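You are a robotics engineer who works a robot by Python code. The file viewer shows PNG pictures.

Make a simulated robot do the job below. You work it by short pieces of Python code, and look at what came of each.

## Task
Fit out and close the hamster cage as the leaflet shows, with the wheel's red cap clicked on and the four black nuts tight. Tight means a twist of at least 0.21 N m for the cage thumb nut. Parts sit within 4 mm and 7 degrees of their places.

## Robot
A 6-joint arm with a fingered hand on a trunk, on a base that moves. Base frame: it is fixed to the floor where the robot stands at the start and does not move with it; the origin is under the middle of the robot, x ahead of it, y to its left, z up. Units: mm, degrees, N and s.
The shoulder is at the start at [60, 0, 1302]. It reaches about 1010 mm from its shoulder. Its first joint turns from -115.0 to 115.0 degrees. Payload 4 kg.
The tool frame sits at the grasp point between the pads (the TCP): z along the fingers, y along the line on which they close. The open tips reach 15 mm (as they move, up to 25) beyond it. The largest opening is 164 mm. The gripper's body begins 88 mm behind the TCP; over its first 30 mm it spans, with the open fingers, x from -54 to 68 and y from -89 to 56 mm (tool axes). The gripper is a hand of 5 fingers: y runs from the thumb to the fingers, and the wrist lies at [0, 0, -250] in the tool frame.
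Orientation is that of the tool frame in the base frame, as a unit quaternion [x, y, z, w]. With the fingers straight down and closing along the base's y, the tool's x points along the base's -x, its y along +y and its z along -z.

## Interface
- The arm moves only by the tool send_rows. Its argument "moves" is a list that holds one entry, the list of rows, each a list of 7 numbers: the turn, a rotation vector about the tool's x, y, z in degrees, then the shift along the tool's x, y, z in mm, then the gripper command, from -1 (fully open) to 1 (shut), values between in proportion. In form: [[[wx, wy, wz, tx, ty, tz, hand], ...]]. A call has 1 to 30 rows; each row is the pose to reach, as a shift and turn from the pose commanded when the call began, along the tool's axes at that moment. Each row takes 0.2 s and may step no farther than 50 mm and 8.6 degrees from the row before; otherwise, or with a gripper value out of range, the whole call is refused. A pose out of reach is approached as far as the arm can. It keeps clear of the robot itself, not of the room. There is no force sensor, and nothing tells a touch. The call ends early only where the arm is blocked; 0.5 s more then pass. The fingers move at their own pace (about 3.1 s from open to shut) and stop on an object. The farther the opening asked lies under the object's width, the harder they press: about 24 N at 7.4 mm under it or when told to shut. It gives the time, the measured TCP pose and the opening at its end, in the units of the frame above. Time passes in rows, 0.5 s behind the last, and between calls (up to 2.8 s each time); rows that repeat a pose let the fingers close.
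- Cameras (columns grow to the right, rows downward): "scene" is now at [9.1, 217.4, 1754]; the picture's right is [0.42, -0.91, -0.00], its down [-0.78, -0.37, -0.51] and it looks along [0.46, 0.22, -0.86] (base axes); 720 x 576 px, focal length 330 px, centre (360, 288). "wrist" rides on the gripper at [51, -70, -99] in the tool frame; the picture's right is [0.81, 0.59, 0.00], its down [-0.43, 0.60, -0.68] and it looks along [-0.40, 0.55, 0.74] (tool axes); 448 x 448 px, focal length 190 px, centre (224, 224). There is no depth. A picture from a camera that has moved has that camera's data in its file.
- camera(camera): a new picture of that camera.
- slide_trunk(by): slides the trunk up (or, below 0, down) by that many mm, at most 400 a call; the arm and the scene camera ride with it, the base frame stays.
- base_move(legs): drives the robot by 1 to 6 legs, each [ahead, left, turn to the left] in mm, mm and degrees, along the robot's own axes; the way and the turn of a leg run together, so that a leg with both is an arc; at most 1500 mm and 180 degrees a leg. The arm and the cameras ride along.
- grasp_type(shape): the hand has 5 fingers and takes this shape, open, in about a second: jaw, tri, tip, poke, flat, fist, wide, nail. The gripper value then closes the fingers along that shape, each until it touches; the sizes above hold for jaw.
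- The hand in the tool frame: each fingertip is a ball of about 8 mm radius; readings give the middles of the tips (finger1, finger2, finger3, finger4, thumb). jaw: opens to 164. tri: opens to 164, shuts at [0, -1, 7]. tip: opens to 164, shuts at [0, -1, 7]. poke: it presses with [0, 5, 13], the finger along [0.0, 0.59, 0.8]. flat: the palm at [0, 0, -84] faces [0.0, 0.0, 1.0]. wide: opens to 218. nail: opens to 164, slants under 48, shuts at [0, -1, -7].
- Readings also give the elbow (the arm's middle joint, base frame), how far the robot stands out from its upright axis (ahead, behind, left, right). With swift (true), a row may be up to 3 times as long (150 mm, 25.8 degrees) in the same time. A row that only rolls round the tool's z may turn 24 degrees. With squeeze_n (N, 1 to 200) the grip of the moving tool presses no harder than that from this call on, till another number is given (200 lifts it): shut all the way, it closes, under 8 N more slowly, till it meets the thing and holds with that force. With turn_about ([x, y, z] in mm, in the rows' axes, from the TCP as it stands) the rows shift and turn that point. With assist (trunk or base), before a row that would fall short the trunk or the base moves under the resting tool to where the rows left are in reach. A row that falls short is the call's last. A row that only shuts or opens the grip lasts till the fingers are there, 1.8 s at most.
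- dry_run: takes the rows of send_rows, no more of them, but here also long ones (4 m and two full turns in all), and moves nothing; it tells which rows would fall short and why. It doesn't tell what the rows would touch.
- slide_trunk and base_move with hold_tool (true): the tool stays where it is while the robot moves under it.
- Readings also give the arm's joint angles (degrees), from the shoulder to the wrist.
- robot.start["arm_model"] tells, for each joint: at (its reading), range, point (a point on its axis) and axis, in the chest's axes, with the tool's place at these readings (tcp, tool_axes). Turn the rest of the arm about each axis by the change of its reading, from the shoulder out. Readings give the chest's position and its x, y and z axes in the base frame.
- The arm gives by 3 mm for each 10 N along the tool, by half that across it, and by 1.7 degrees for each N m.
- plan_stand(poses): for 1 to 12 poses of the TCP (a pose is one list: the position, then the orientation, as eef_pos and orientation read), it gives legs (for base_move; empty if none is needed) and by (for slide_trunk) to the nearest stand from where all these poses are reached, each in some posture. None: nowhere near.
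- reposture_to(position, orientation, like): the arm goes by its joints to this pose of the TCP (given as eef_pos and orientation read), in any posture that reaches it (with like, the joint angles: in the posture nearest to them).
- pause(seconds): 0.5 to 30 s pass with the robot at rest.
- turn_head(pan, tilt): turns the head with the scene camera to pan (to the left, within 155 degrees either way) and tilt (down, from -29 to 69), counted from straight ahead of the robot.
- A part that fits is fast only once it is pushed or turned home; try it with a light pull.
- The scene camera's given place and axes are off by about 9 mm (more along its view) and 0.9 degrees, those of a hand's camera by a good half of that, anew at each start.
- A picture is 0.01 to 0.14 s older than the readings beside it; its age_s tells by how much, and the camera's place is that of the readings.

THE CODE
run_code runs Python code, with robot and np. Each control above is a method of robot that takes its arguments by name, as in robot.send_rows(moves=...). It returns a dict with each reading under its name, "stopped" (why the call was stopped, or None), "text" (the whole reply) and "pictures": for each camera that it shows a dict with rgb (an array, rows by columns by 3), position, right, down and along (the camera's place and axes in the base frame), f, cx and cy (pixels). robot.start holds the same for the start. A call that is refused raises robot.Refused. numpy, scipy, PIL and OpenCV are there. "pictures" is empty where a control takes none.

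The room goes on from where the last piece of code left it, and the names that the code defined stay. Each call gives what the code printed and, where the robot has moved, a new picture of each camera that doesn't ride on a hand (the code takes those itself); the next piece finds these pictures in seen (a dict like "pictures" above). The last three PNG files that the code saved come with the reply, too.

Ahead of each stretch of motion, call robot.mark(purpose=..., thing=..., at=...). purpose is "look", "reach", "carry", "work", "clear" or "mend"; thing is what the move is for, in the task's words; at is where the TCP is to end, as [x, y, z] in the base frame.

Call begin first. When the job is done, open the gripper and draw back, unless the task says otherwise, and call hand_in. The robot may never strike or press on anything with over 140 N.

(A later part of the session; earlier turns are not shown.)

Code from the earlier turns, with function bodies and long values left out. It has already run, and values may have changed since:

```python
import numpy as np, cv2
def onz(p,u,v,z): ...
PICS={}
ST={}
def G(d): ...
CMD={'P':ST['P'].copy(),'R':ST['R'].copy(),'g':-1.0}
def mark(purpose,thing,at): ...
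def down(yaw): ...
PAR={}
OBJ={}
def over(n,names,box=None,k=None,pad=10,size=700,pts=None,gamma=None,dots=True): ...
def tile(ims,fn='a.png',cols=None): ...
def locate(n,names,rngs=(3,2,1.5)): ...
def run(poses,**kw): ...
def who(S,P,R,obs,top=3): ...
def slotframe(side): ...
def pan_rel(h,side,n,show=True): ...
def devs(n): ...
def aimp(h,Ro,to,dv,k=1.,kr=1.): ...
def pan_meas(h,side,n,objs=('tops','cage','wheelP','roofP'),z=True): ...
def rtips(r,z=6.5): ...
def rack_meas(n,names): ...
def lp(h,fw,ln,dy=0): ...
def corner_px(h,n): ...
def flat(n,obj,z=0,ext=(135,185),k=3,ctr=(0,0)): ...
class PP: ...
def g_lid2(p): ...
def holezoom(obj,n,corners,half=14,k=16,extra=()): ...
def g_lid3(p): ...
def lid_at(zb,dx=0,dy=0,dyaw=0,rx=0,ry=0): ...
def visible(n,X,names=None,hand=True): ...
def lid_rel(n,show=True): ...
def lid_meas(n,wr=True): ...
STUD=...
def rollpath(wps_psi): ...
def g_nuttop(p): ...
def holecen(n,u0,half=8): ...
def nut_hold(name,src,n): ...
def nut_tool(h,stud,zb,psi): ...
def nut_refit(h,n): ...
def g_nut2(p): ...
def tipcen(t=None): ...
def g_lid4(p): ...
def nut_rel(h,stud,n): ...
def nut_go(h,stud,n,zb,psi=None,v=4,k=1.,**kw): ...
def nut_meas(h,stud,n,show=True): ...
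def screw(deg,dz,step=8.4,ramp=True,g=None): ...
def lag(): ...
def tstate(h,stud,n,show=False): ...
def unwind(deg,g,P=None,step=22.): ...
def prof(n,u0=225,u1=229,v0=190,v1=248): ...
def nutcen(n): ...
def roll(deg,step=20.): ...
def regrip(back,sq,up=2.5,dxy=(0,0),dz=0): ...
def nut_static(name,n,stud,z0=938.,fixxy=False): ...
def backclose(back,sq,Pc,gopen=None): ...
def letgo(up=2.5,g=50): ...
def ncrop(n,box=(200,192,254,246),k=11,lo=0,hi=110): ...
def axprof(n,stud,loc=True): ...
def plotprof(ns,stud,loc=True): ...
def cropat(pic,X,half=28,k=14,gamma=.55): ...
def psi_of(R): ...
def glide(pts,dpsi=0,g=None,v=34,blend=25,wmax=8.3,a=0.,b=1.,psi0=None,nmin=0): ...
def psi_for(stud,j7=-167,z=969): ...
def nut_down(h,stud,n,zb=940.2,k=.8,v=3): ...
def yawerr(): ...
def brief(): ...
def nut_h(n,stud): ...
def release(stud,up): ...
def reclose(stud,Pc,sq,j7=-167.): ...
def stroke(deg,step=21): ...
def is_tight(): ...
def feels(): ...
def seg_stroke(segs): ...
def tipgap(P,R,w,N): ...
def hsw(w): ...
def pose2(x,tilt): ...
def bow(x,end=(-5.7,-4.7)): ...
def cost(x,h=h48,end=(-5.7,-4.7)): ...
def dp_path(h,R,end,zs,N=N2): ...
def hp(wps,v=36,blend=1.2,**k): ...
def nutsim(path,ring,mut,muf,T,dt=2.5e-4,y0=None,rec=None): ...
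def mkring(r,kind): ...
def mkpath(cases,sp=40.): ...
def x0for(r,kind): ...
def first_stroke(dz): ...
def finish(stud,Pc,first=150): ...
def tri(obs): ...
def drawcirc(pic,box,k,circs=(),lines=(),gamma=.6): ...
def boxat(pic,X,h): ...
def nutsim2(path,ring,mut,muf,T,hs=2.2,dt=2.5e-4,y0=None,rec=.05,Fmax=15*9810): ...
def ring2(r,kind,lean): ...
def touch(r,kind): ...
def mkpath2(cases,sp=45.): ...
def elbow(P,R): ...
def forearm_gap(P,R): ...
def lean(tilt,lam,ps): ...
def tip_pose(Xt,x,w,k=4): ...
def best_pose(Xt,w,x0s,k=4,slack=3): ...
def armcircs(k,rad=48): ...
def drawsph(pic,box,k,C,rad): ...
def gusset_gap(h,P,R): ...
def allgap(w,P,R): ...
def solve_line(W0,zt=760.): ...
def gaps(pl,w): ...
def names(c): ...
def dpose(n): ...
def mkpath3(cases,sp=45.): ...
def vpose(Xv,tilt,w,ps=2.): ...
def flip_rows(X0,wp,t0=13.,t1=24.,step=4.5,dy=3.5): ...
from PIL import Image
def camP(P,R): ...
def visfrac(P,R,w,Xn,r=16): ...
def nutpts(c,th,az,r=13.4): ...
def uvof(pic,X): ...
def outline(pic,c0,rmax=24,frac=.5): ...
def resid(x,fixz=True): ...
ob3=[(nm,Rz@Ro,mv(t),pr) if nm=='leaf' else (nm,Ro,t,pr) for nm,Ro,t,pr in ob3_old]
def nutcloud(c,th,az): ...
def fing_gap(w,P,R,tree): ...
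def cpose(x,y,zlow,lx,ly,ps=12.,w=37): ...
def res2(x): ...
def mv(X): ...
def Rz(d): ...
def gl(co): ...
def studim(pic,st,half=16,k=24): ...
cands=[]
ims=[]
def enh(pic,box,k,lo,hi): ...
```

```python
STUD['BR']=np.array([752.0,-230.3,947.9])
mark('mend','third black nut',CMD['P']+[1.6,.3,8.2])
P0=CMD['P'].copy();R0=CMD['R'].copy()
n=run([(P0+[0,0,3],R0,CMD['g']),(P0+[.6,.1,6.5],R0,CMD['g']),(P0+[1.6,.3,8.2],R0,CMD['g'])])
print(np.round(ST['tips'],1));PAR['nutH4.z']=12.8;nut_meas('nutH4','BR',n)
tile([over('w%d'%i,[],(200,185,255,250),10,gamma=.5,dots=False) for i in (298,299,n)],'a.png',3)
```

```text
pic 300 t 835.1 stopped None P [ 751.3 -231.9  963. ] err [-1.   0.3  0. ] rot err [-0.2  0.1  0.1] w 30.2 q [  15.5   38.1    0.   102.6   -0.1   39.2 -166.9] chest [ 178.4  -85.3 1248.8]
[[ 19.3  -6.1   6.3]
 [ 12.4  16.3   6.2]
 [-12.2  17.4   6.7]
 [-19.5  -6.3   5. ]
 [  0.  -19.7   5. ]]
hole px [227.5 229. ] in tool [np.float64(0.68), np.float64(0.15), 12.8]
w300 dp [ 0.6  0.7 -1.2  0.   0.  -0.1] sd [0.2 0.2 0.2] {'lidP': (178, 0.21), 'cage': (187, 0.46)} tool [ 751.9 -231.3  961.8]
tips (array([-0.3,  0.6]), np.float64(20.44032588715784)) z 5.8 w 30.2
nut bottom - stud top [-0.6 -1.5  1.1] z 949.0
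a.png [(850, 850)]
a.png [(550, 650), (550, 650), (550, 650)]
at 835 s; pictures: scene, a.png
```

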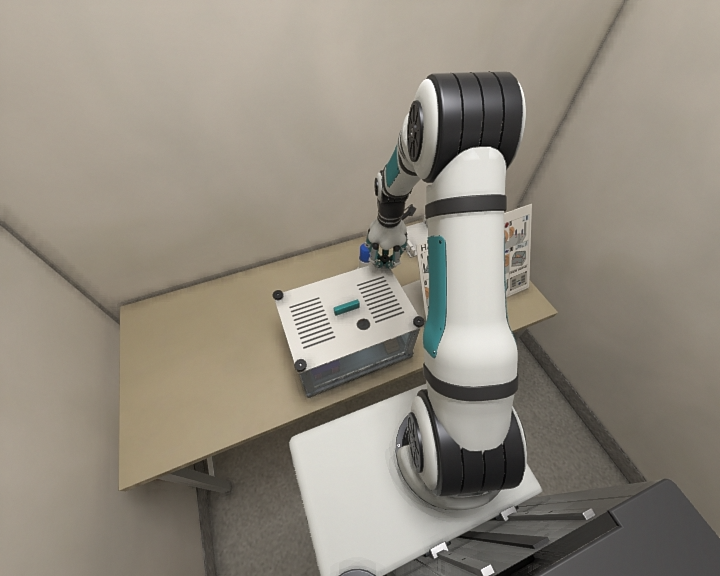

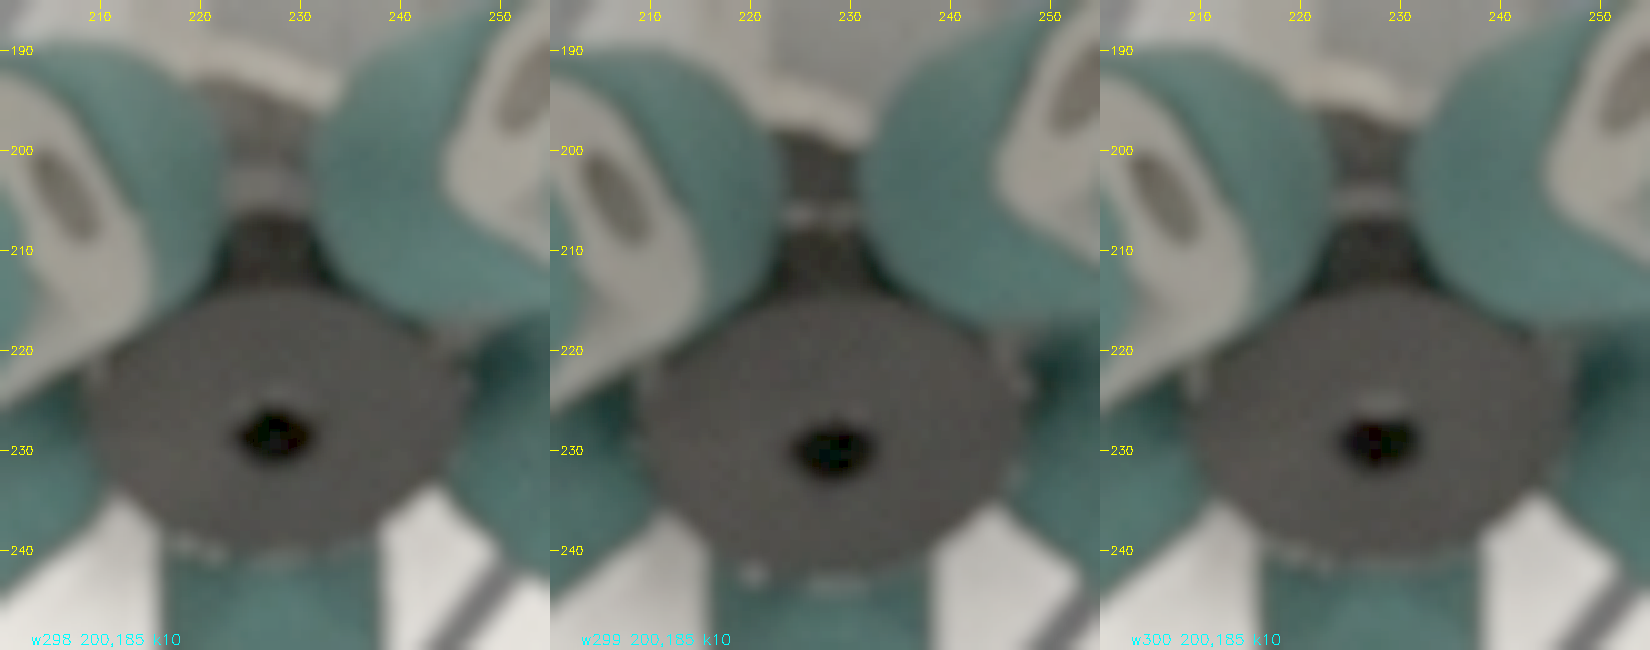

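```python
PAR['nutH4.z']=13.7
mark('carry','third black nut',CMD['P']+[.5,.5,-9])
P0=CMD['P'].copy();R0=CMD['R'].copy()
n=run([(P0+[.5,.5,-.3],R0,CMD['g']),(P0+[.5,.5,-1.7],R0,CMD['g']),(P0+[.5,.5,-3.3],R0,CMD['g']),(P0+[.5,.5,-4.8],R0,CMD['g'])])
print(np.round(ST['tips'],1));nut_meas('nutH4','BR',n)
```

```text
pic 301 t 836.3 stopped None P [ 751.9 -231.8  956.7] err [-0.9 -0.1 -1.4] rot err [-0.2  0.1  0.2] w 29.4 q [  15.5   38.8    0.   102.5   -0.1   38.7 -167. ] chest [ 178.5  -85.3 1248.8]
[[ 19.3  -6.1   6.3]
 [ 13.2  15.7   5.9]
 [-12.2  17.4   6.7]
 [-19.5  -6.3   5. ]
 [  0.  -19.7   5. ]]
hole px [227.4 228.9] in tool [np.float64(0.24), np.float64(0.64), 13.7]
w301 dp [ 0.4  1.6 -0.4 -0.   0.1 -0.1] sd [0.2 0.2 0.2] {'lidP': (169, 0.22), 'cage': (193, 0.46)} tool [ 752.3 -230.3  956.3]
tips (array([-0.3,  0.6]), np.float64(20.45246032795981)) z 5.8 w 29.4
nut bottom - stud top [-0.4  0.1 -5.3] z 942.6
a.png [(850, 850)]
at 836 s; pictures: scene, a.png
```

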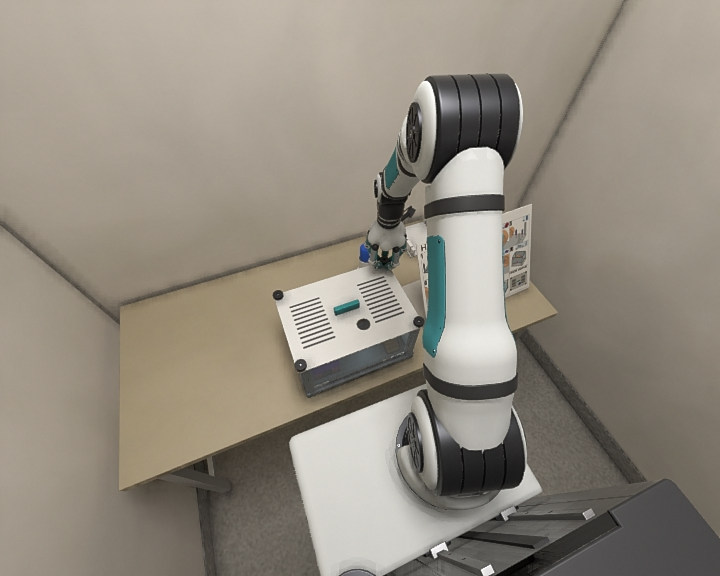

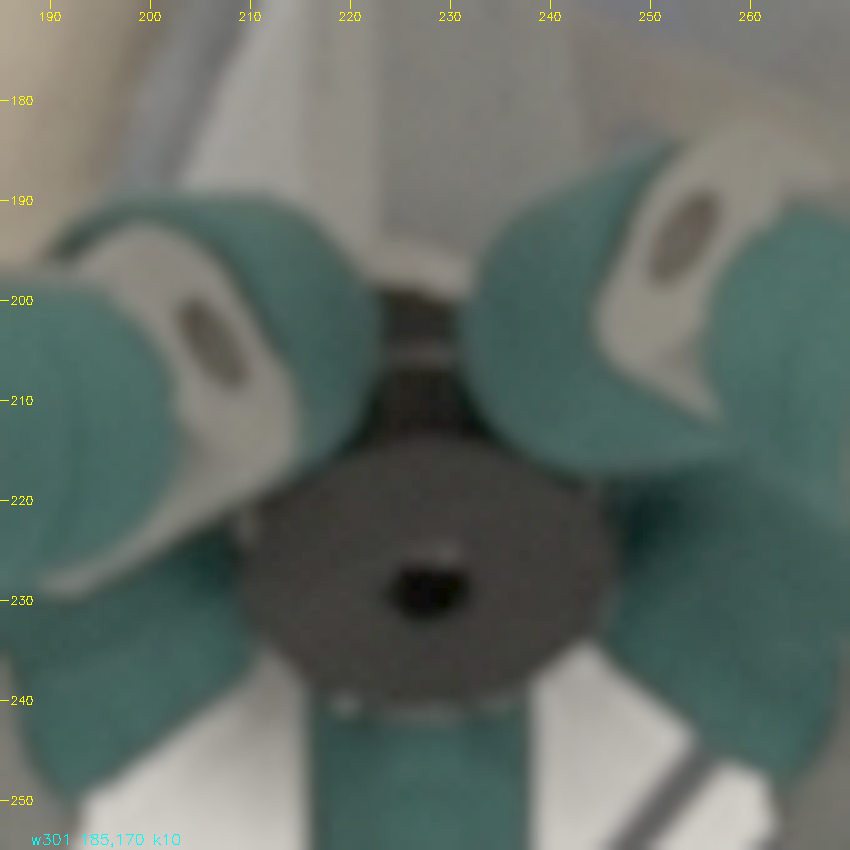

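```python
P0=CMD['P'].copy();R0=CMD['R'].copy()
n=run([(P0+[.2,0,-1.6],R0,CMD['g']),(P0+[.3,0,-3.2],R0,CMD['g']),(P0+[.3,0,-4.2],R0,CMD['g'])])
print(np.round(ST['tips'],1));nut_meas('nutH4','BR',n)
```

```text
pic 302 t 837.4 stopped None P [ 752.1 -231.   954.9] err [-1.   0.7  0.9] rot err [-0.3  0.1 -0. ] w 28.7 q [  15.5   39.2    0.   102.3   -0.1   38.5 -166.9] chest [ 178.3  -84.7 1248.2]
[[ 18.3  -6.    4.5]
 [ 13.2  15.7   5.9]
 [-12.2  17.4   6.7]
 [-19.5  -6.3   5. ]
 [  0.  -19.7   5. ]]
hole px [227.  229.7] in tool [np.float64(-0.51), np.float64(1.08), 13.7]
w302 dp [-0.3  0.6 -1.1  0.1  0.  -0. ] sd [0.2 0.2 0.2] {'lidP': (163, 0.2), 'cage': (199, 0.46)} tool [ 751.9 -230.5  953.7]
tips (array([-0.6,  0.7]), np.float64(20.268454788598337)) z 5.4 w 28.7
nut bottom - stud top [-0.9  0.8 -7.9] z 940.0
a.png [(850, 850)]
at 837 s; pictures: scene, a.png
```

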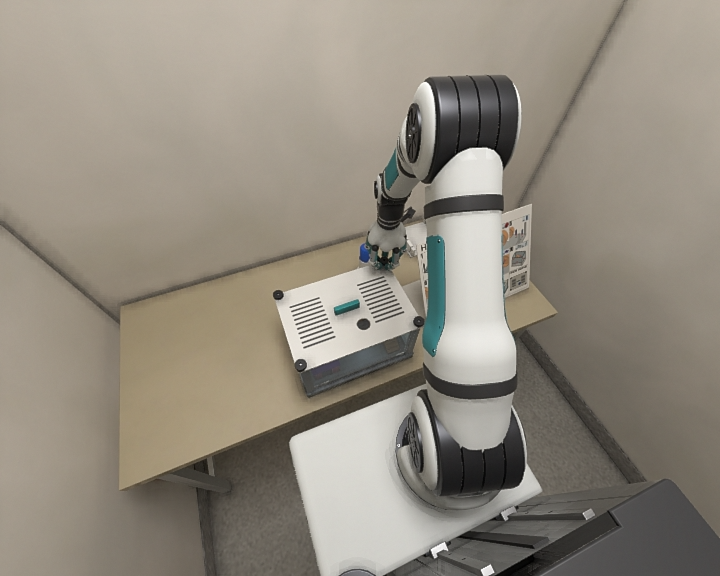

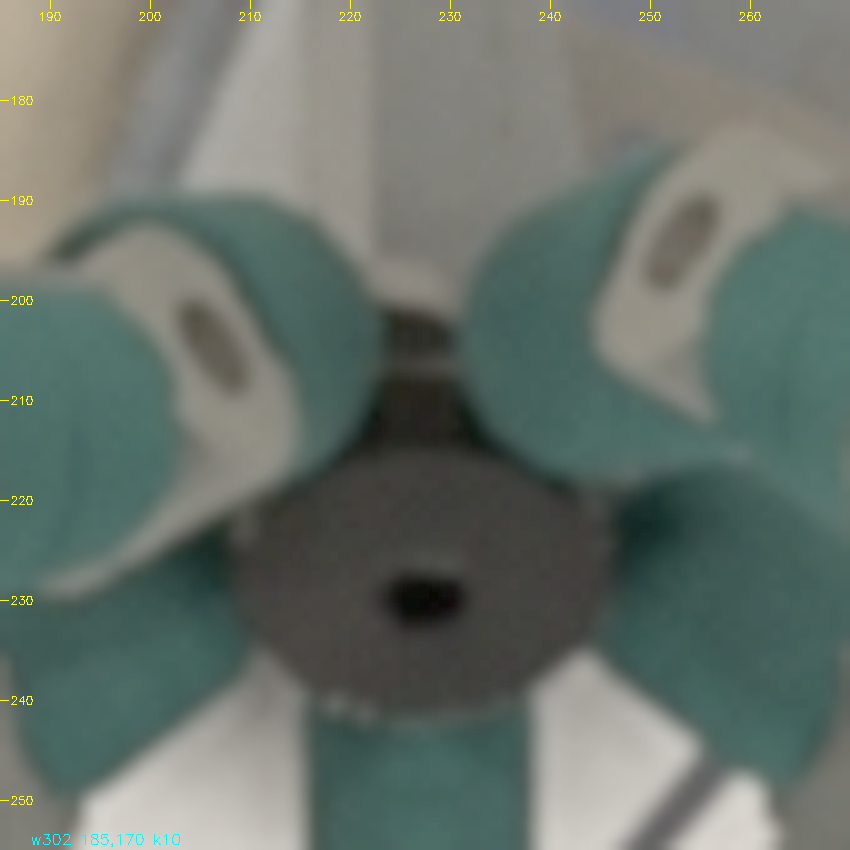

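```python
mark('work','third black nut',CMD['P']+[0,0,-.6])
n=first_stroke(-.6);print(np.round(ST['tips'],1),ST['P'],CMD['P'])
tile([over('w%d'%n,[],(185,170,270,255),10,gamma=.6,dots=False)],'a.png')
```

```text
pic 303 t 842.6 stopped None P [ 752.3 -231.7  953.8] err [-0.8  0.1  0.5] rot err [-0.1  0.  -0.2] w 28.6 q [ 15.5  39.3   0.  102.3   0.2  38.4 167.5] chest [ 178.5  -84.8 1248.2]
   yaw -0.20 lag [-0. -1.  1. -4. -1.] r 19.8 tz 4.8 w 28.6 J7 167.5
[[ 18.3  -6.    4.5]
 [ 11.7  15.6   4.8]
 [-12.4  16.7   4.9]
 [-20.1  -5.    4.5]
 [ -0.2 -18.6   5.4]] [ 752.3 -231.7  953.8] [ 753.1 -231.8  953.4]
a.png [(850, 850)]
at 843 s; pictures: scene, a.png
```

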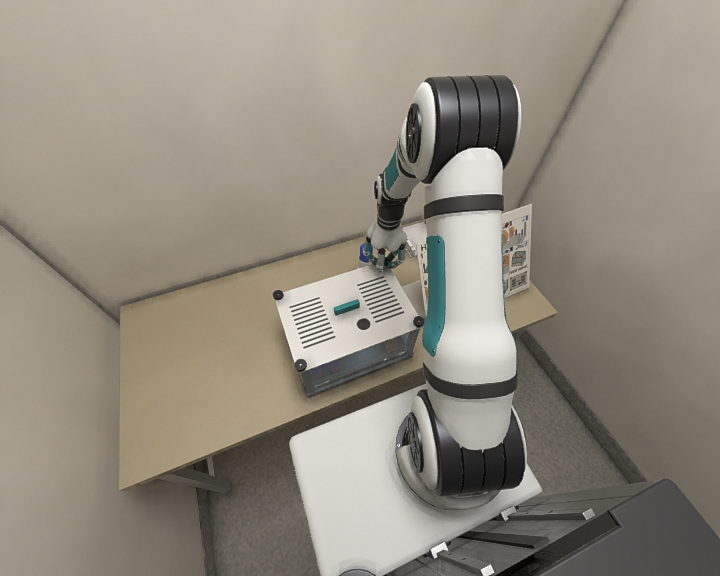

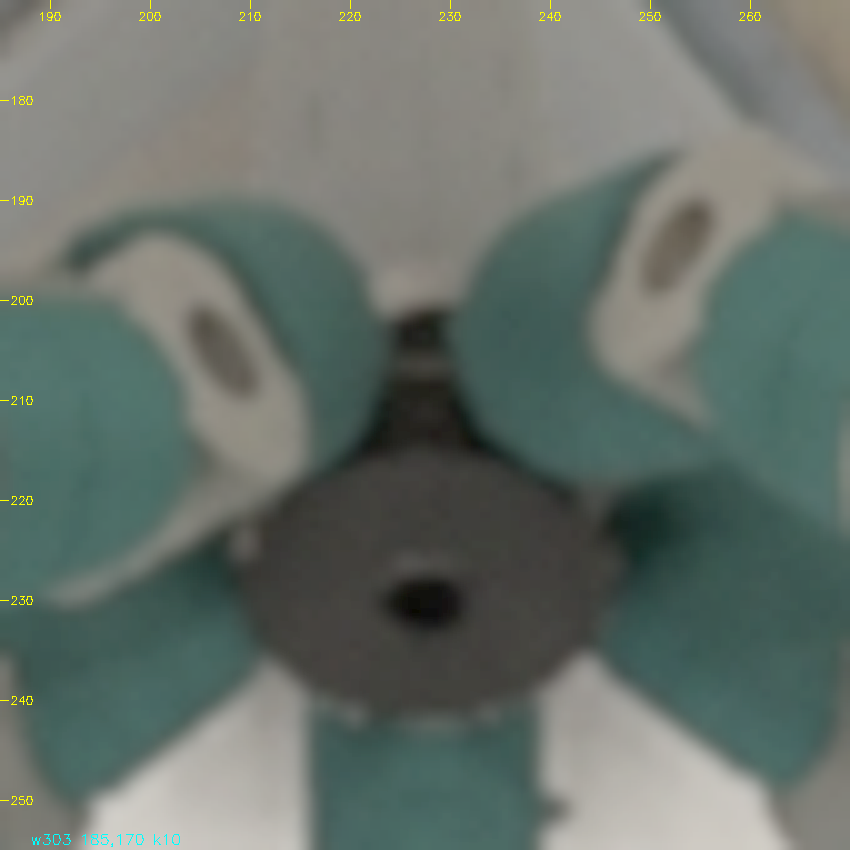

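```python
Pc=np.array([752.8,-231.4,952.8])
g_=[allgap(50,Pc+[0,0,2],down(a_)) for a_ in range(-180,180,6)];print(min(g_,key=lambda a:a[0]))
if min(a[0] for a in g_)>4:
    n=release('BR',1.6);n=reclose('BR',Pc,9);assert 18<tipcen()[1]<21.5
    n=stroke(167.5-ST['q'][6])
    tile([over('w%d'%i,[],(185,170,270,255),7,gamma=.6,dots=False) for i in (n-2,n-1,n)],'a.png',3)
```

```text
(3.4, ('lidP', 2))
at 843 s; pictures: none, as the robot has not moved
```

```python
obl=[o for o in ob3 if o[0] in('leaf','bottle','holder')]
g_=[who(hsw(50),Pc+[0,0,2],down(a_),obl,1)[0] for a_ in range(-180,180,6)];print(min(g_,key=lambda a:a[1]))
if min(a[1] for a in g_)>4:
    n=release('BR',1.6);n=reclose('BR',Pc,9);assert 18<tipcen()[1]<21.5
    n=stroke(167.5-ST['q'][6])
    tile([over('w%d'%i,[],(185,170,270,255),7,gamma=.6,dots=False) for i in (n-2,n-1,n)],'a.png',3)
```

```text
(('leaf', 11), 13.5)
pic 304 t 844.1 stopped None P [ 754.1 -231.8  954.9] err [ 1.  -0.1 -0.1] rot err [-0.  -0.2  0. ] w 47.3 q [ 15.6  39.3   0.  102.    0.2  38.6 167.2] chest [ 178.8  -86.  1250.1]
w304 dp [ 0.   0.2 -0.7 -0.   0.1  0.1] sd [0.2 0.2 0.2] {'lidP': (284, 0.15), 'cage': (95, 0.42)} tool [ 754.1 -231.6  954.2]
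   hole dip 954.2 far edge 957.1 (seated BL: 952.0)
pic 305 t 849.5 stopped None P [ 752.2 -231.2  952.1] err [-0.6  0.2 -0.7] rot err [-0.2  0.1  0.1] w 27.0 q [  15.5   39.4    0.   102.3    0.    38.2 -166.8] chest [ 178.9  -85.9 1250. ]
   yaw 0.11 lag [-1. -1. -1.  3.  0.] r 19.7 tz 5.6 w 27.0 J7 -166.8
pic 306 t 853.3 stopped None P [ 751.1 -230.7  952. ] err [-1.7  0.7 -0.8] rot err [-0.3 -0.  -0.2] w 25.2 q [ 15.5  39.3   0.  102.5  -0.1  38.  167.9] chest [ 179.   -85.6 1250.1]
   yaw -0.19 lag [ 1.  2.  2. -2.  0.] r 17.4 tz 5.2 w 25.2 J7 167.9
a.png [(595, 595), (595, 595), (595, 595)]
at 853 s; pictures: scene, a.png
```

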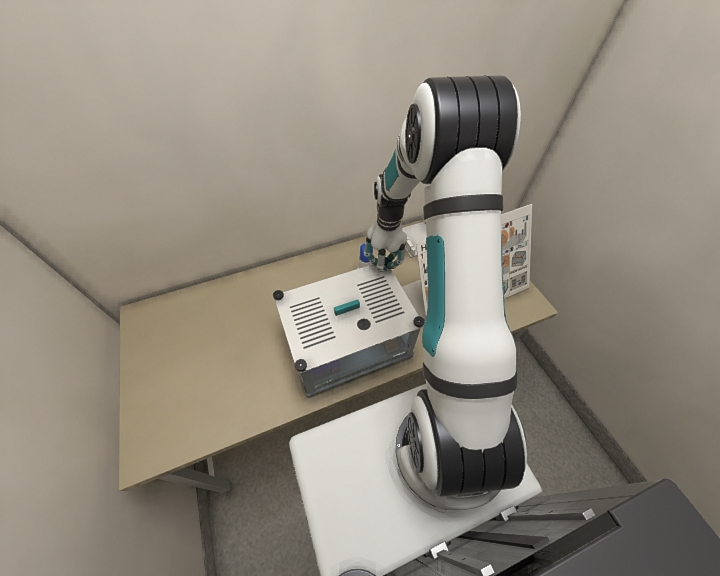

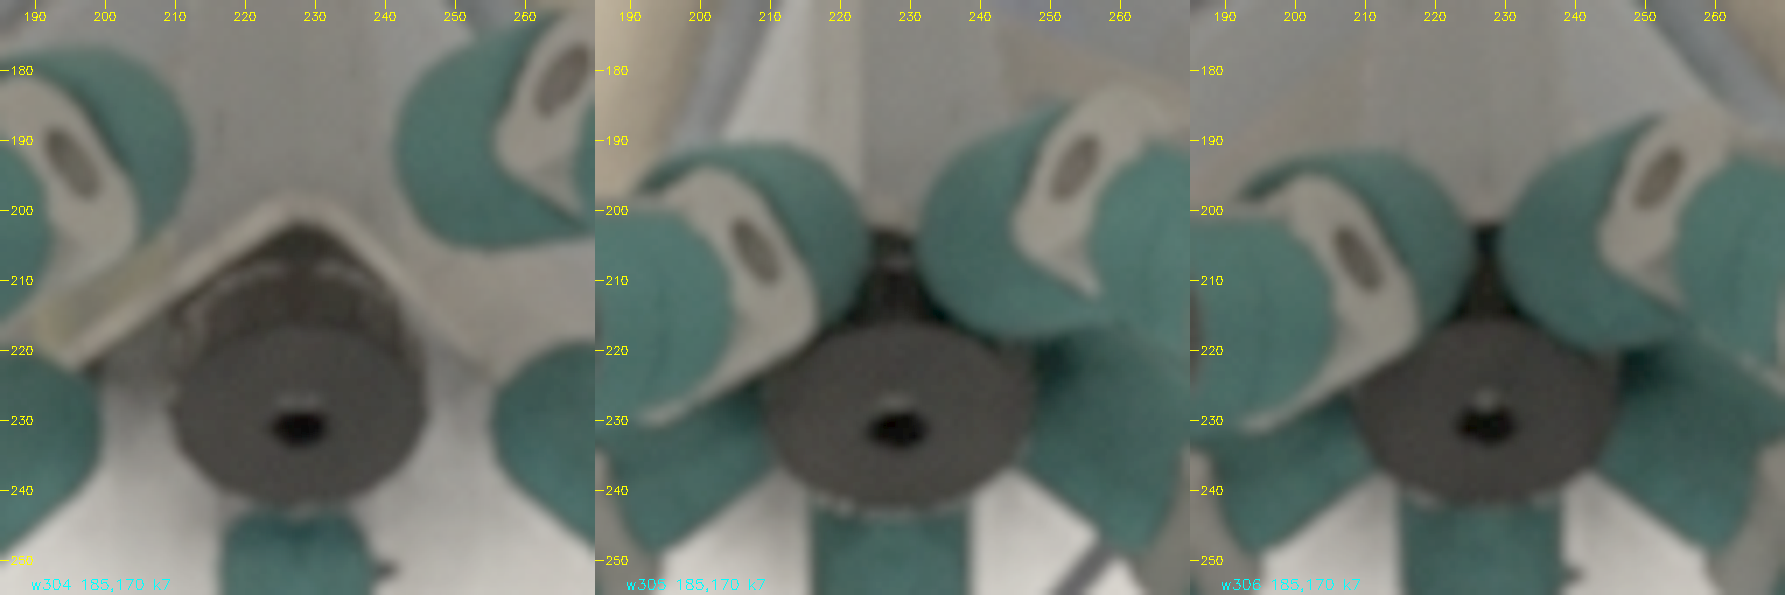

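```python
for i in list(range(229,248))+list(range(262,280))+list(range(302,307)):
    p_=PICS.get('w%d'%i)
    if p_ is None: continue
    t_=np.array(p_['tips']);print(i,np.round(p_['P'],1),'J7 %.0f'%p_['q'][6],'r %.1f'%tipcen(t_)[1],'tz %.1f'%t_[:,2].mean(),'ball z %.1f'%(p_['P'][2]-t_[:,2].mean()))
print(np.round(ST['tips'],1))
tile([over('w%d'%i,[],(195,180,260,250),7,gamma=.6,dots=False) for i in (231,233,234,264,266,304,306,267)],'a.png',4)
```

```text
229 [532.3  80.5 954.2] J7 -167 r 20.8 tz 4.2 ball z 950.0
230 [530.9  81.5 952.3] J7 167 r 19.9 tz 4.5 ball z 947.8
231 [531.3  81.5 952.6] J7 167 r 31.3 tz 6.5 ball z 946.1
232 [531.4  80.1 951.9] J7 -168 r 19.7 tz 5.2 ball z 946.7
233 [532.1  79.  952. ] J7 168 r 19.7 tz 4.8 ball z 947.2
234 [532.6  80.4 953.9] J7 168 r 31.2 tz 6.2 ball z 947.7
235 [532.7  79.6 951.5] J7 -168 r 19.9 tz 4.5 ball z 947.0
236 [530.8  79.7 951.1] J7 169 r 19.5 tz 4.6 ball z 946.5
237 [531.3  78.9 954.7] J7 169 r 30.9 tz 5.9 ball z 948.8
238 [532.   79.8 951.8] J7 -168 r 20.3 tz 3.3 ball z 948.5
239 [533.8  79.9 951.9] J7 53 r 19.7 tz 3.9 ball z 948.0
240 [532.1  79.  951.1] J7 168 r 19.7 tz 3.7 ball z 947.4
241 [531.3  77.8 952.4] J7 168 r 31.5 tz 6.3 ball z 946.1
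242 [532.8  79.7 951.5] J7 -168 r 19.4 tz 4.6 ball z 946.9
243 [532.1  80.9 951.5] J7 -98 r 19.6 tz 4.6 ball z 946.9
244 [532.8  81.  951.2] J7 -54 r 19.2 tz 3.9 ball z 947.3
245 [533.1  80.3 951.3] J7 -8 r 19.2 tz 3.9 ball z 947.4
246 [534.1  80.  952.5] J7 38 r 18.9 tz 4.7 ball z 947.8
247 [534.2  80.3 952.5] J7 60 r 18.9 tz 4.5 ball z 948.0
262 [ 536.6 -233.   953. ] J7 -166 r 20.2 tz 4.1 ball z 948.9
263 [ 536.3 -232.7  951.9] J7 167 r 19.6 tz 4.4 ball z 947.5
264 [ 535.  -231.7  954.3] J7 167 r 31.9 tz 6.2 ball z 948.1
265 [ 537.7 -234.1  954.3] J7 -167 r 20.2 tz 4.2 ball z 950.1
266 [ 537.3 -233.2  951.7] J7 167 r 20.1 tz 4.4 ball z 947.3
267 [ 536.3 -233.6  953.3] J7 167 r 31.3 tz 6.5 ball z 946.8
268 [ 536.3 -233.9  952.3] J7 -166 r 19.7 tz 5.7 ball z 946.6
269 [ 536.4 -234.3  952. ] J7 168 r 16.6 tz 4.9 ball z 947.1
270 [ 537.8 -233.6  954. ] J7 167 r 31.9 tz 6.0 ball z 948.0
271 [ 536.7 -233.5  952. ] J7 -167 r 20.5 tz 4.3 ball z 947.7
272 [ 536.9 -233.3  951.6] J7 168 r 18.6 tz 3.9 ball z 947.7
273 [ 535.8 -233.8  955.6] J7 168 r 31.7 tz 6.8 ball z 948.8
274 [ 536.6 -233.8  951.2] J7 -167 r 19.5 tz 4.8 ball z 946.4
275 [ 536.6 -233.3  950.3] J7 -17 r 18.9 tz 4.4 ball z 945.9
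276 [ 536.4 -233.4  950.3] J7 18 r 17.5 tz 3.8 ball z 946.5
277 [ 536.4 -233.2  950.7] J7 52 r 16.4 tz 3.7 ball z 947.0
278 [ 537.8 -233.1  951.1] J7 74 r 16.9 tz 4.0 ball z 947.1
279 [ 537.5 -234.2  952.9] J7 75 r 33.0 tz 6.7 ball z 946.2
302 [ 752.8 -230.5  955.1] J7 -167 r 20.3 tz 5.4 ball z 949.7
303 [ 753.  -231.7  954.3] J7 168 r 19.8 tz 4.8 ball z 949.5
304 [ 754.2 -230.7  954.1] J7 167 r 31.8 tz 6.3 ball z 947.8
305 [ 752.2 -230.7  952.5] J7 -167 r 19.7 tz 5.6 ball z 946.9
306 [ 751.7 -230.5  952.2] J7 168 r 17.4 tz 5.2 ball z 947.0
[[ 16.2  -5.1   5.5]
 [  9.6  14.5   5.5]
 [-11.   14.3   4.9]
 [-16.8  -4.7   5.4]
 [  0.  -17.4   4.7]]
a.png [(455, 490), (455, 490), (455, 490), (455, 490), (455, 490), (455, 490), (455, 490), (455, 490)]
at 853 s; pictures: a.png
```

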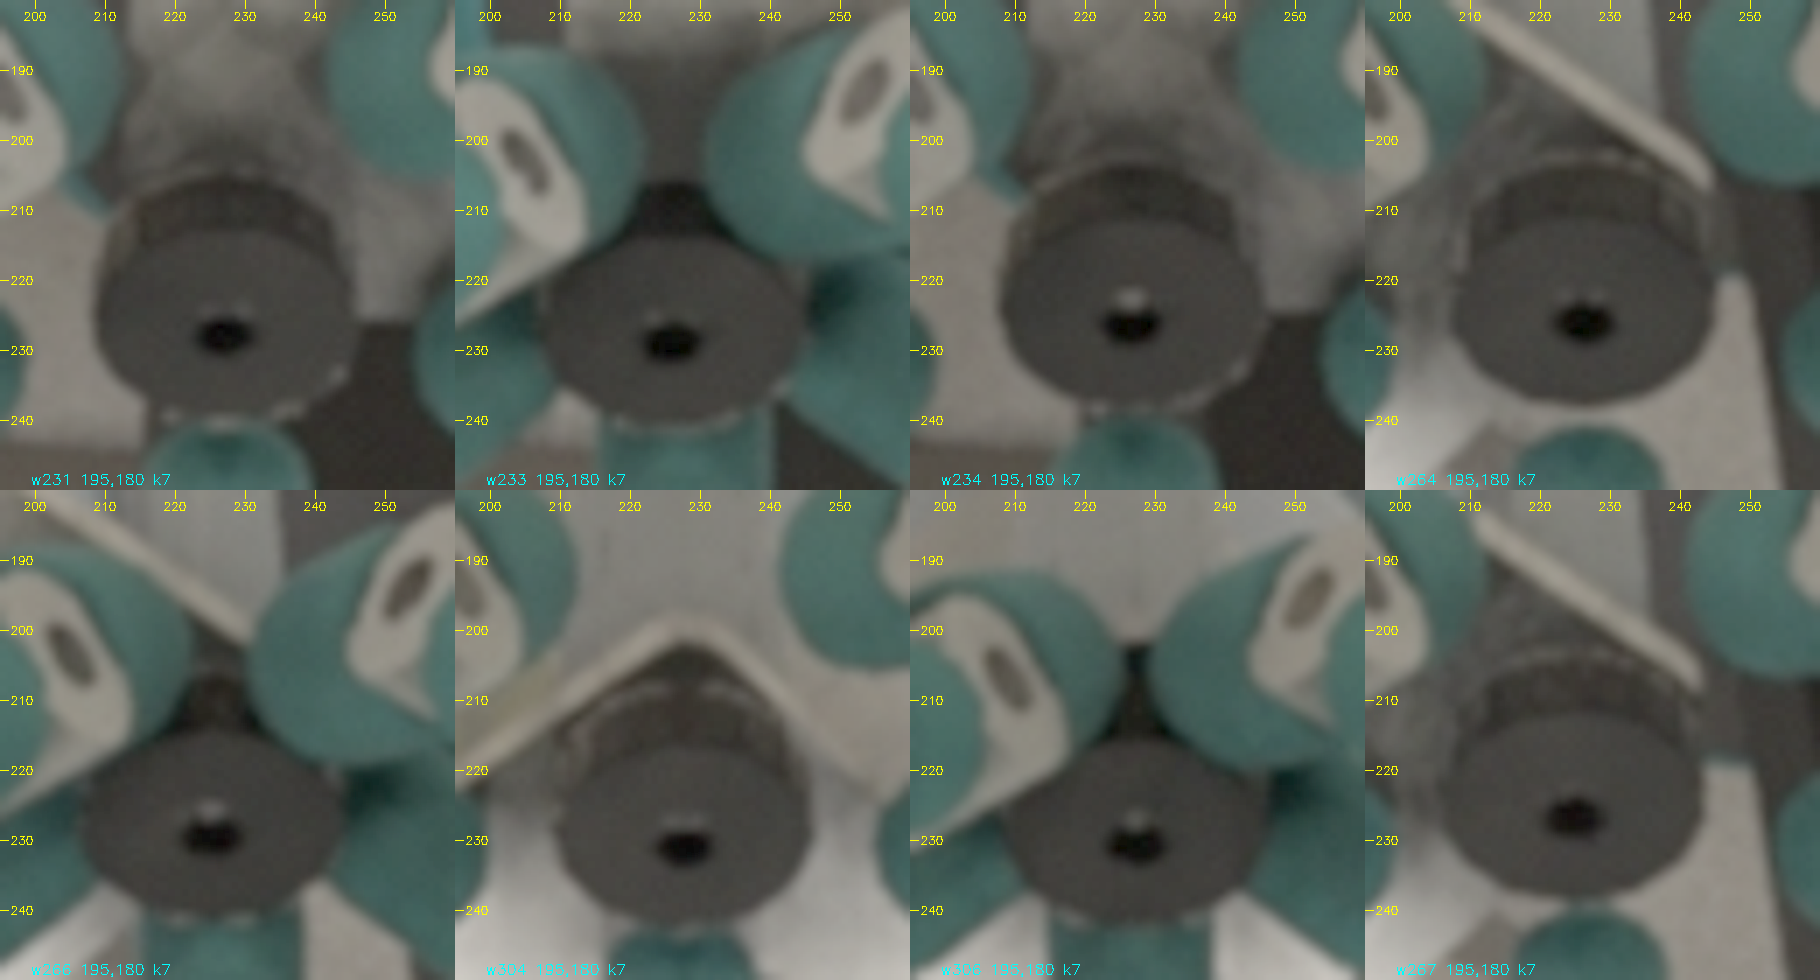

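```python
for zc in (953.0,952.5):
    n=release('BR',1.8);n=reclose('BR',np.array([752.7,-231.2,zc]),9);assert 18<tipcen()[1]<21.5
    n=stroke(167.5-ST['q'][6])
    if feels(): print('feels');break
tile([over('w%d'%i,[],(185,170,270,255),6,gamma=.6,dots=False) for i in range(307,n+1)],'a.png',3)
```

```text
pic 307 t 855.5 stopped None P [ 751.8 -231.5  954.2] err [-1.  -0.1 -0.4] rot err [-0.3 -0.2  0. ] w 47.7 q [ 15.5  39.    0.  102.7  -0.3  38.1 167.6] chest [ 178.8  -86.  1250.1]
w307 dp [-0.3  0.  -0.5 -0.   0.1  0.1] sd [0.2 0.2 0.2] {'lidP': (295, 0.15), 'cage': (100, 0.51)} tool [ 751.5 -231.5  953.8]
   hole dip 953.4 far edge 955.8 (seated BL: 952.0)
pic 308 t 861.7 stopped None P [ 751.5 -230.4  952.9] err [-1.2  0.8 -0.1] rot err [-0.3  0.1  0. ] w 31.5 q [  15.4   39.3    0.   102.5   -0.2   38.1 -166.8] chest [ 178.7  -85.9 1250.1]
   yaw 0.03 lag [ 2.  0.  2. -0. -1.] r 19.8 tz 4.8 w 31.5 J7 -166.8
pic 309 t 865.6 stopped None P [ 751.2 -230.6  952.8] err [-1.5  0.6 -0.2] rot err [-0.   0.3 -0.5] w 31.2 q [ 15.5  39.4   0.  102.4   0.   38.3 167.7] chest [ 178.8  -86.1 1250.1]
   yaw -0.47 lag [ 2.  1.  2. -2. -1.] r 19.7 tz 4.6 w 31.2 J7 167.7
pic 310 t 867.2 stopped None P [ 752.3 -230.6  954.9] err [-0.4  0.6  0.1] rot err [-0.1  0.1 -0.1] w 48.2 q [ 15.5  39.2   0.  102.3   0.   38.4 167.3] chest [ 178.8  -86.  1250.1]
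w310 dp [ 0.  -0.2 -1.5 -0.   0.1  0.1] sd [0.2 0.2 0.2] {'lidP': (296, 0.15), 'cage': (99, 0.45)} tool [ 752.3 -230.8  953.4]
   hole dip 951.4 far edge 954.9 (seated BL: 952.0)
pic 311 t 872.5 stopped None P [ 752.  -230.5  952.1] err [-0.7  0.7 -0.4] rot err [-0.2  0.  -0. ] w 30.4 q [  15.5   39.4    0.   102.5    0.    38.1 -167. ] chest [ 178.9  -85.9 1250.1]
   yaw -0.01 lag [ 1. -3. -0.  1.  0.] r 19.9 tz 4.9 w 30.4 J7 -167.0
pic 312 t 876.4 stopped None P [ 752.1 -230.6  950.9] err [-0.6  0.6 -1.6] rot err [-0.   0.2 -0.6] w 29.8 q [ 15.5  39.6   0.  102.3   0.   38.3 167.9] chest [ 178.7  -85.8 1250.1]
   yaw -0.58 lag [ 1.  2. -1. -2. -1.] r 18.2 tz 4.3 w 29.8 J7 167.9
a.png [(510, 510), (510, 510), (510, 510), (510, 510), (510, 510), (510, 510)]
at 876 s; pictures: scene, a.png
```

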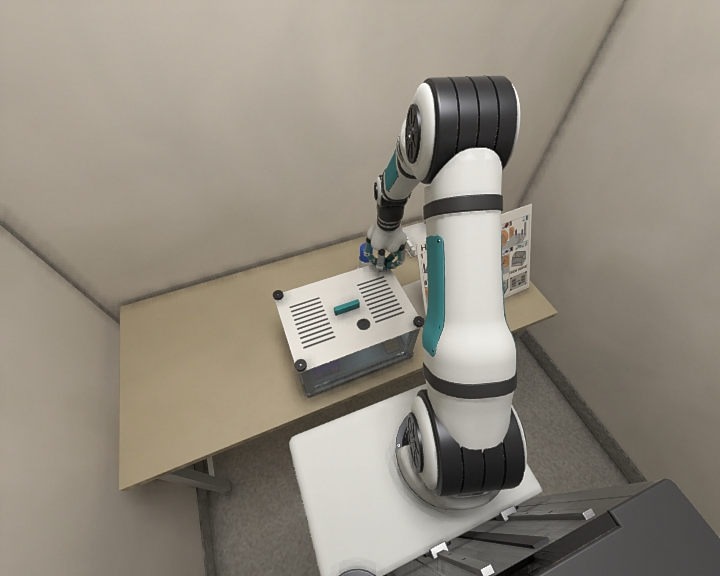

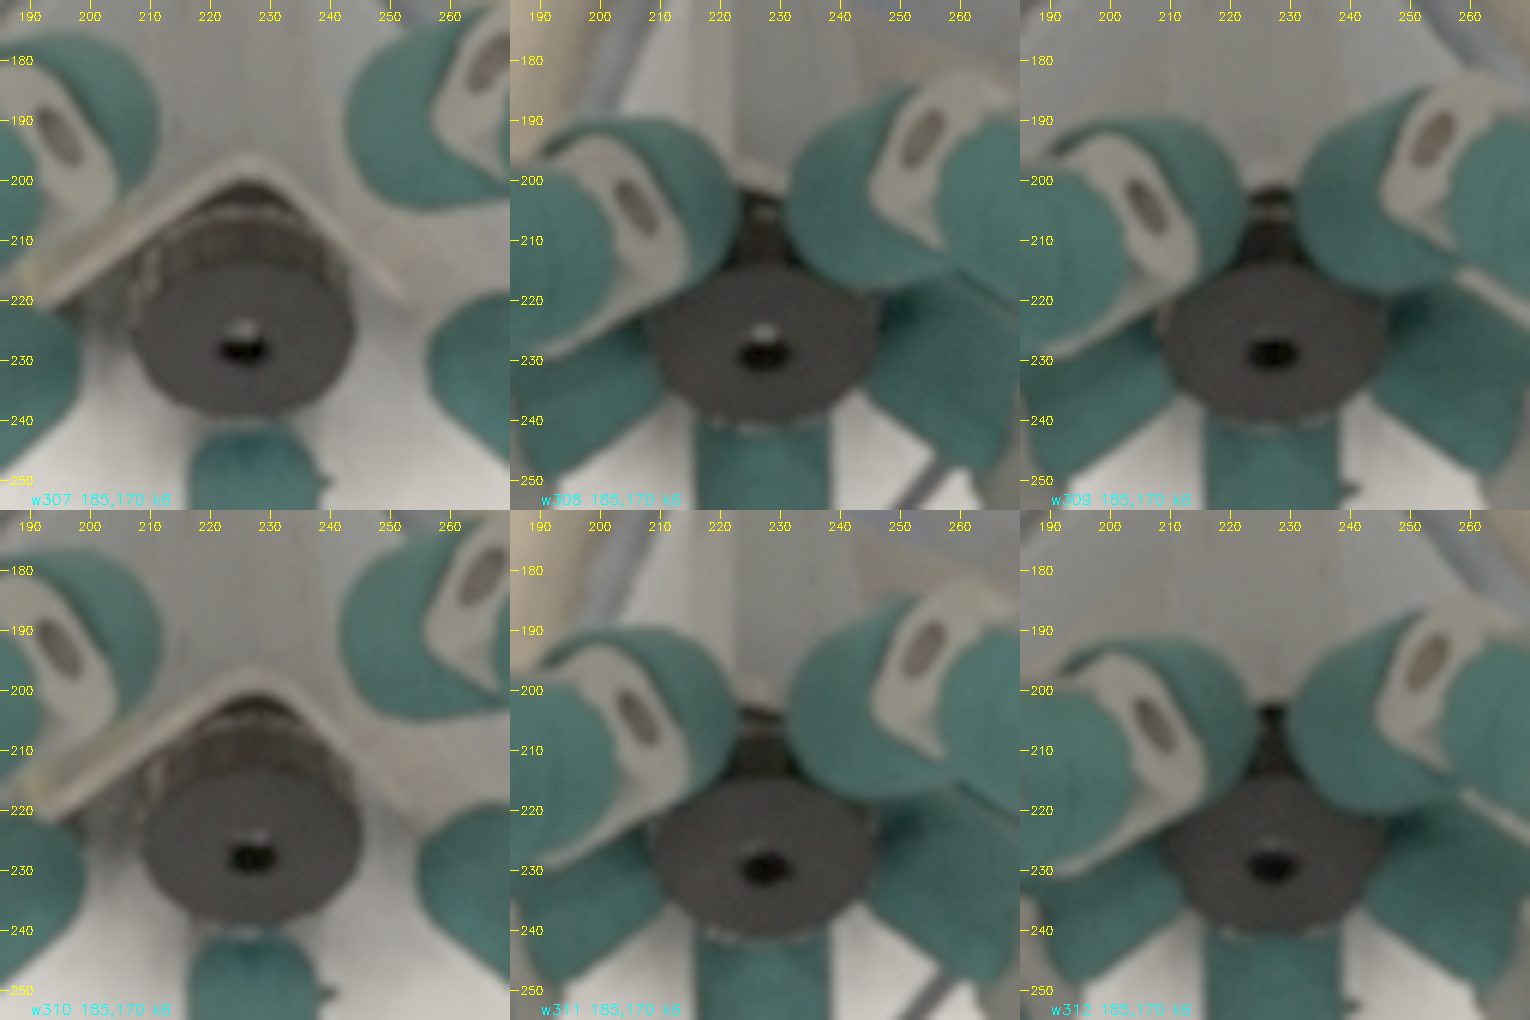

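```python
n0=n;n=finish('BR',np.array([752.7,-231.2,951.7]),first=140)
tile([over('w%d'%i,[],(185,170,270,255),6,gamma=.6,dots=False) for i in range(n0+1,n+1)],'a.png',3)
```

```text
pic 313 t 877.9 stopped None P [ 753.5 -231.5  953.1] err [ 0.8 -0.3 -1.4] rot err [-0.2  0.1 -0.2] w 47.7 q [ 15.4  39.4   0.  102.2   0.   38.4 167.8] chest [ 178.8  -86.  1250.1]
w313 dp [-0.4  1.3 -0.6 -0.   0.1  0.1] sd [0.2 0.1 0.2] {'lidP': (284, 0.15), 'cage': (101, 0.45)} tool [ 753.1 -230.1  952.5]
   hole dip 952.0 far edge 954.0 (seated BL: 952.0)
pic 314 t 883.0 stopped None P [ 752.  -231.   952.2] err [-0.7  0.2  0.5] rot err [-0.3 -0.  -0. ] w 30.9 q [  15.5   39.4    0.   102.4   -0.2   38.1 -167.1] chest [ 178.8  -85.9 1250. ]
   yaw -0.04 lag [-1. -0.  1. -3. -0.] r 19.2 tz 4.4 w 30.9 J7 -167.1
pic 315 t 885.0 stopped None P [ 751.4 -230.8  951.7] err [-1.3  0.4  0. ] rot err [0.3 0.2 0.1] w 29.8 q [ 15.6  39.5   0.  102.3   0.3  38.2 -27.8] chest [ 178.5  -85.8 1250.1]
   yaw 0.08 lag [2. 3. 1. 4. 1.] r 17.5 tz 3.7 w 29.8 J7 -27.8
pic 316 t 886.2 stopped None P [ 752.4 -230.4  951.7] err [-0.3  0.8 -0. ] rot err [-0.1  0.1  0.2] w 29.2 q [ 15.4  39.6   0.  102.3  -0.3  38.1   7.9] chest [ 176.9  -85.7 1248.8]
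   yaw 0.21 lag [-6. -2. -3. -2.  1.] r 17.6 tz 3.8 w 29.2 J7 7.9
pic 317 t 887.5 stopped None P [ 752.2 -230.7  951.6] err [-0.5  0.5 -0.1] rot err [-0.1 -0.3  0.3] w 29.2 q [ 15.4  39.4   0.  102.6  -0.1  37.8  29.5] chest [ 177.4  -85.6 1248.8]
   yaw 0.32 lag [-6. -2. -3. -2.  1.] r 17.6 tz 3.8 w 29.2 J7 29.5
pic 318 t 888.7 stopped None P [ 751.9 -231.3  951.6] err [-0.8 -0.1 -0.1] rot err [-0.1 -0.   0.5] w 29.7 q [ 15.5  39.5   0.  102.3   0.   38.2  50.9] chest [ 177.9  -83.3 1249. ]
   yaw 0.55 lag [-2. -4. -3. -2.  1.] r 17.7 tz 3.5 w 29.7 J7 50.9
pic 319 t 889.9 stopped None P [ 751.8 -231.8  952.9] err [-0.9 -0.6  1.2] rot err [-0.2  0.2  0.8] w 29.6 q [ 15.4  39.5   0.  102.2  -0.3  38.3  73.2] chest [ 177.7  -83.8 1249.1]
   yaw 0.77 lag [-0.  4.  1. -0.  1.] r 17.8 tz 3.7 w 29.6 J7 73.2
a.png [(510, 510), (510, 510), (510, 510), (510, 510), (510, 510), (510, 510), (510, 510)]
at 890 s; pictures: scene, a.png
```

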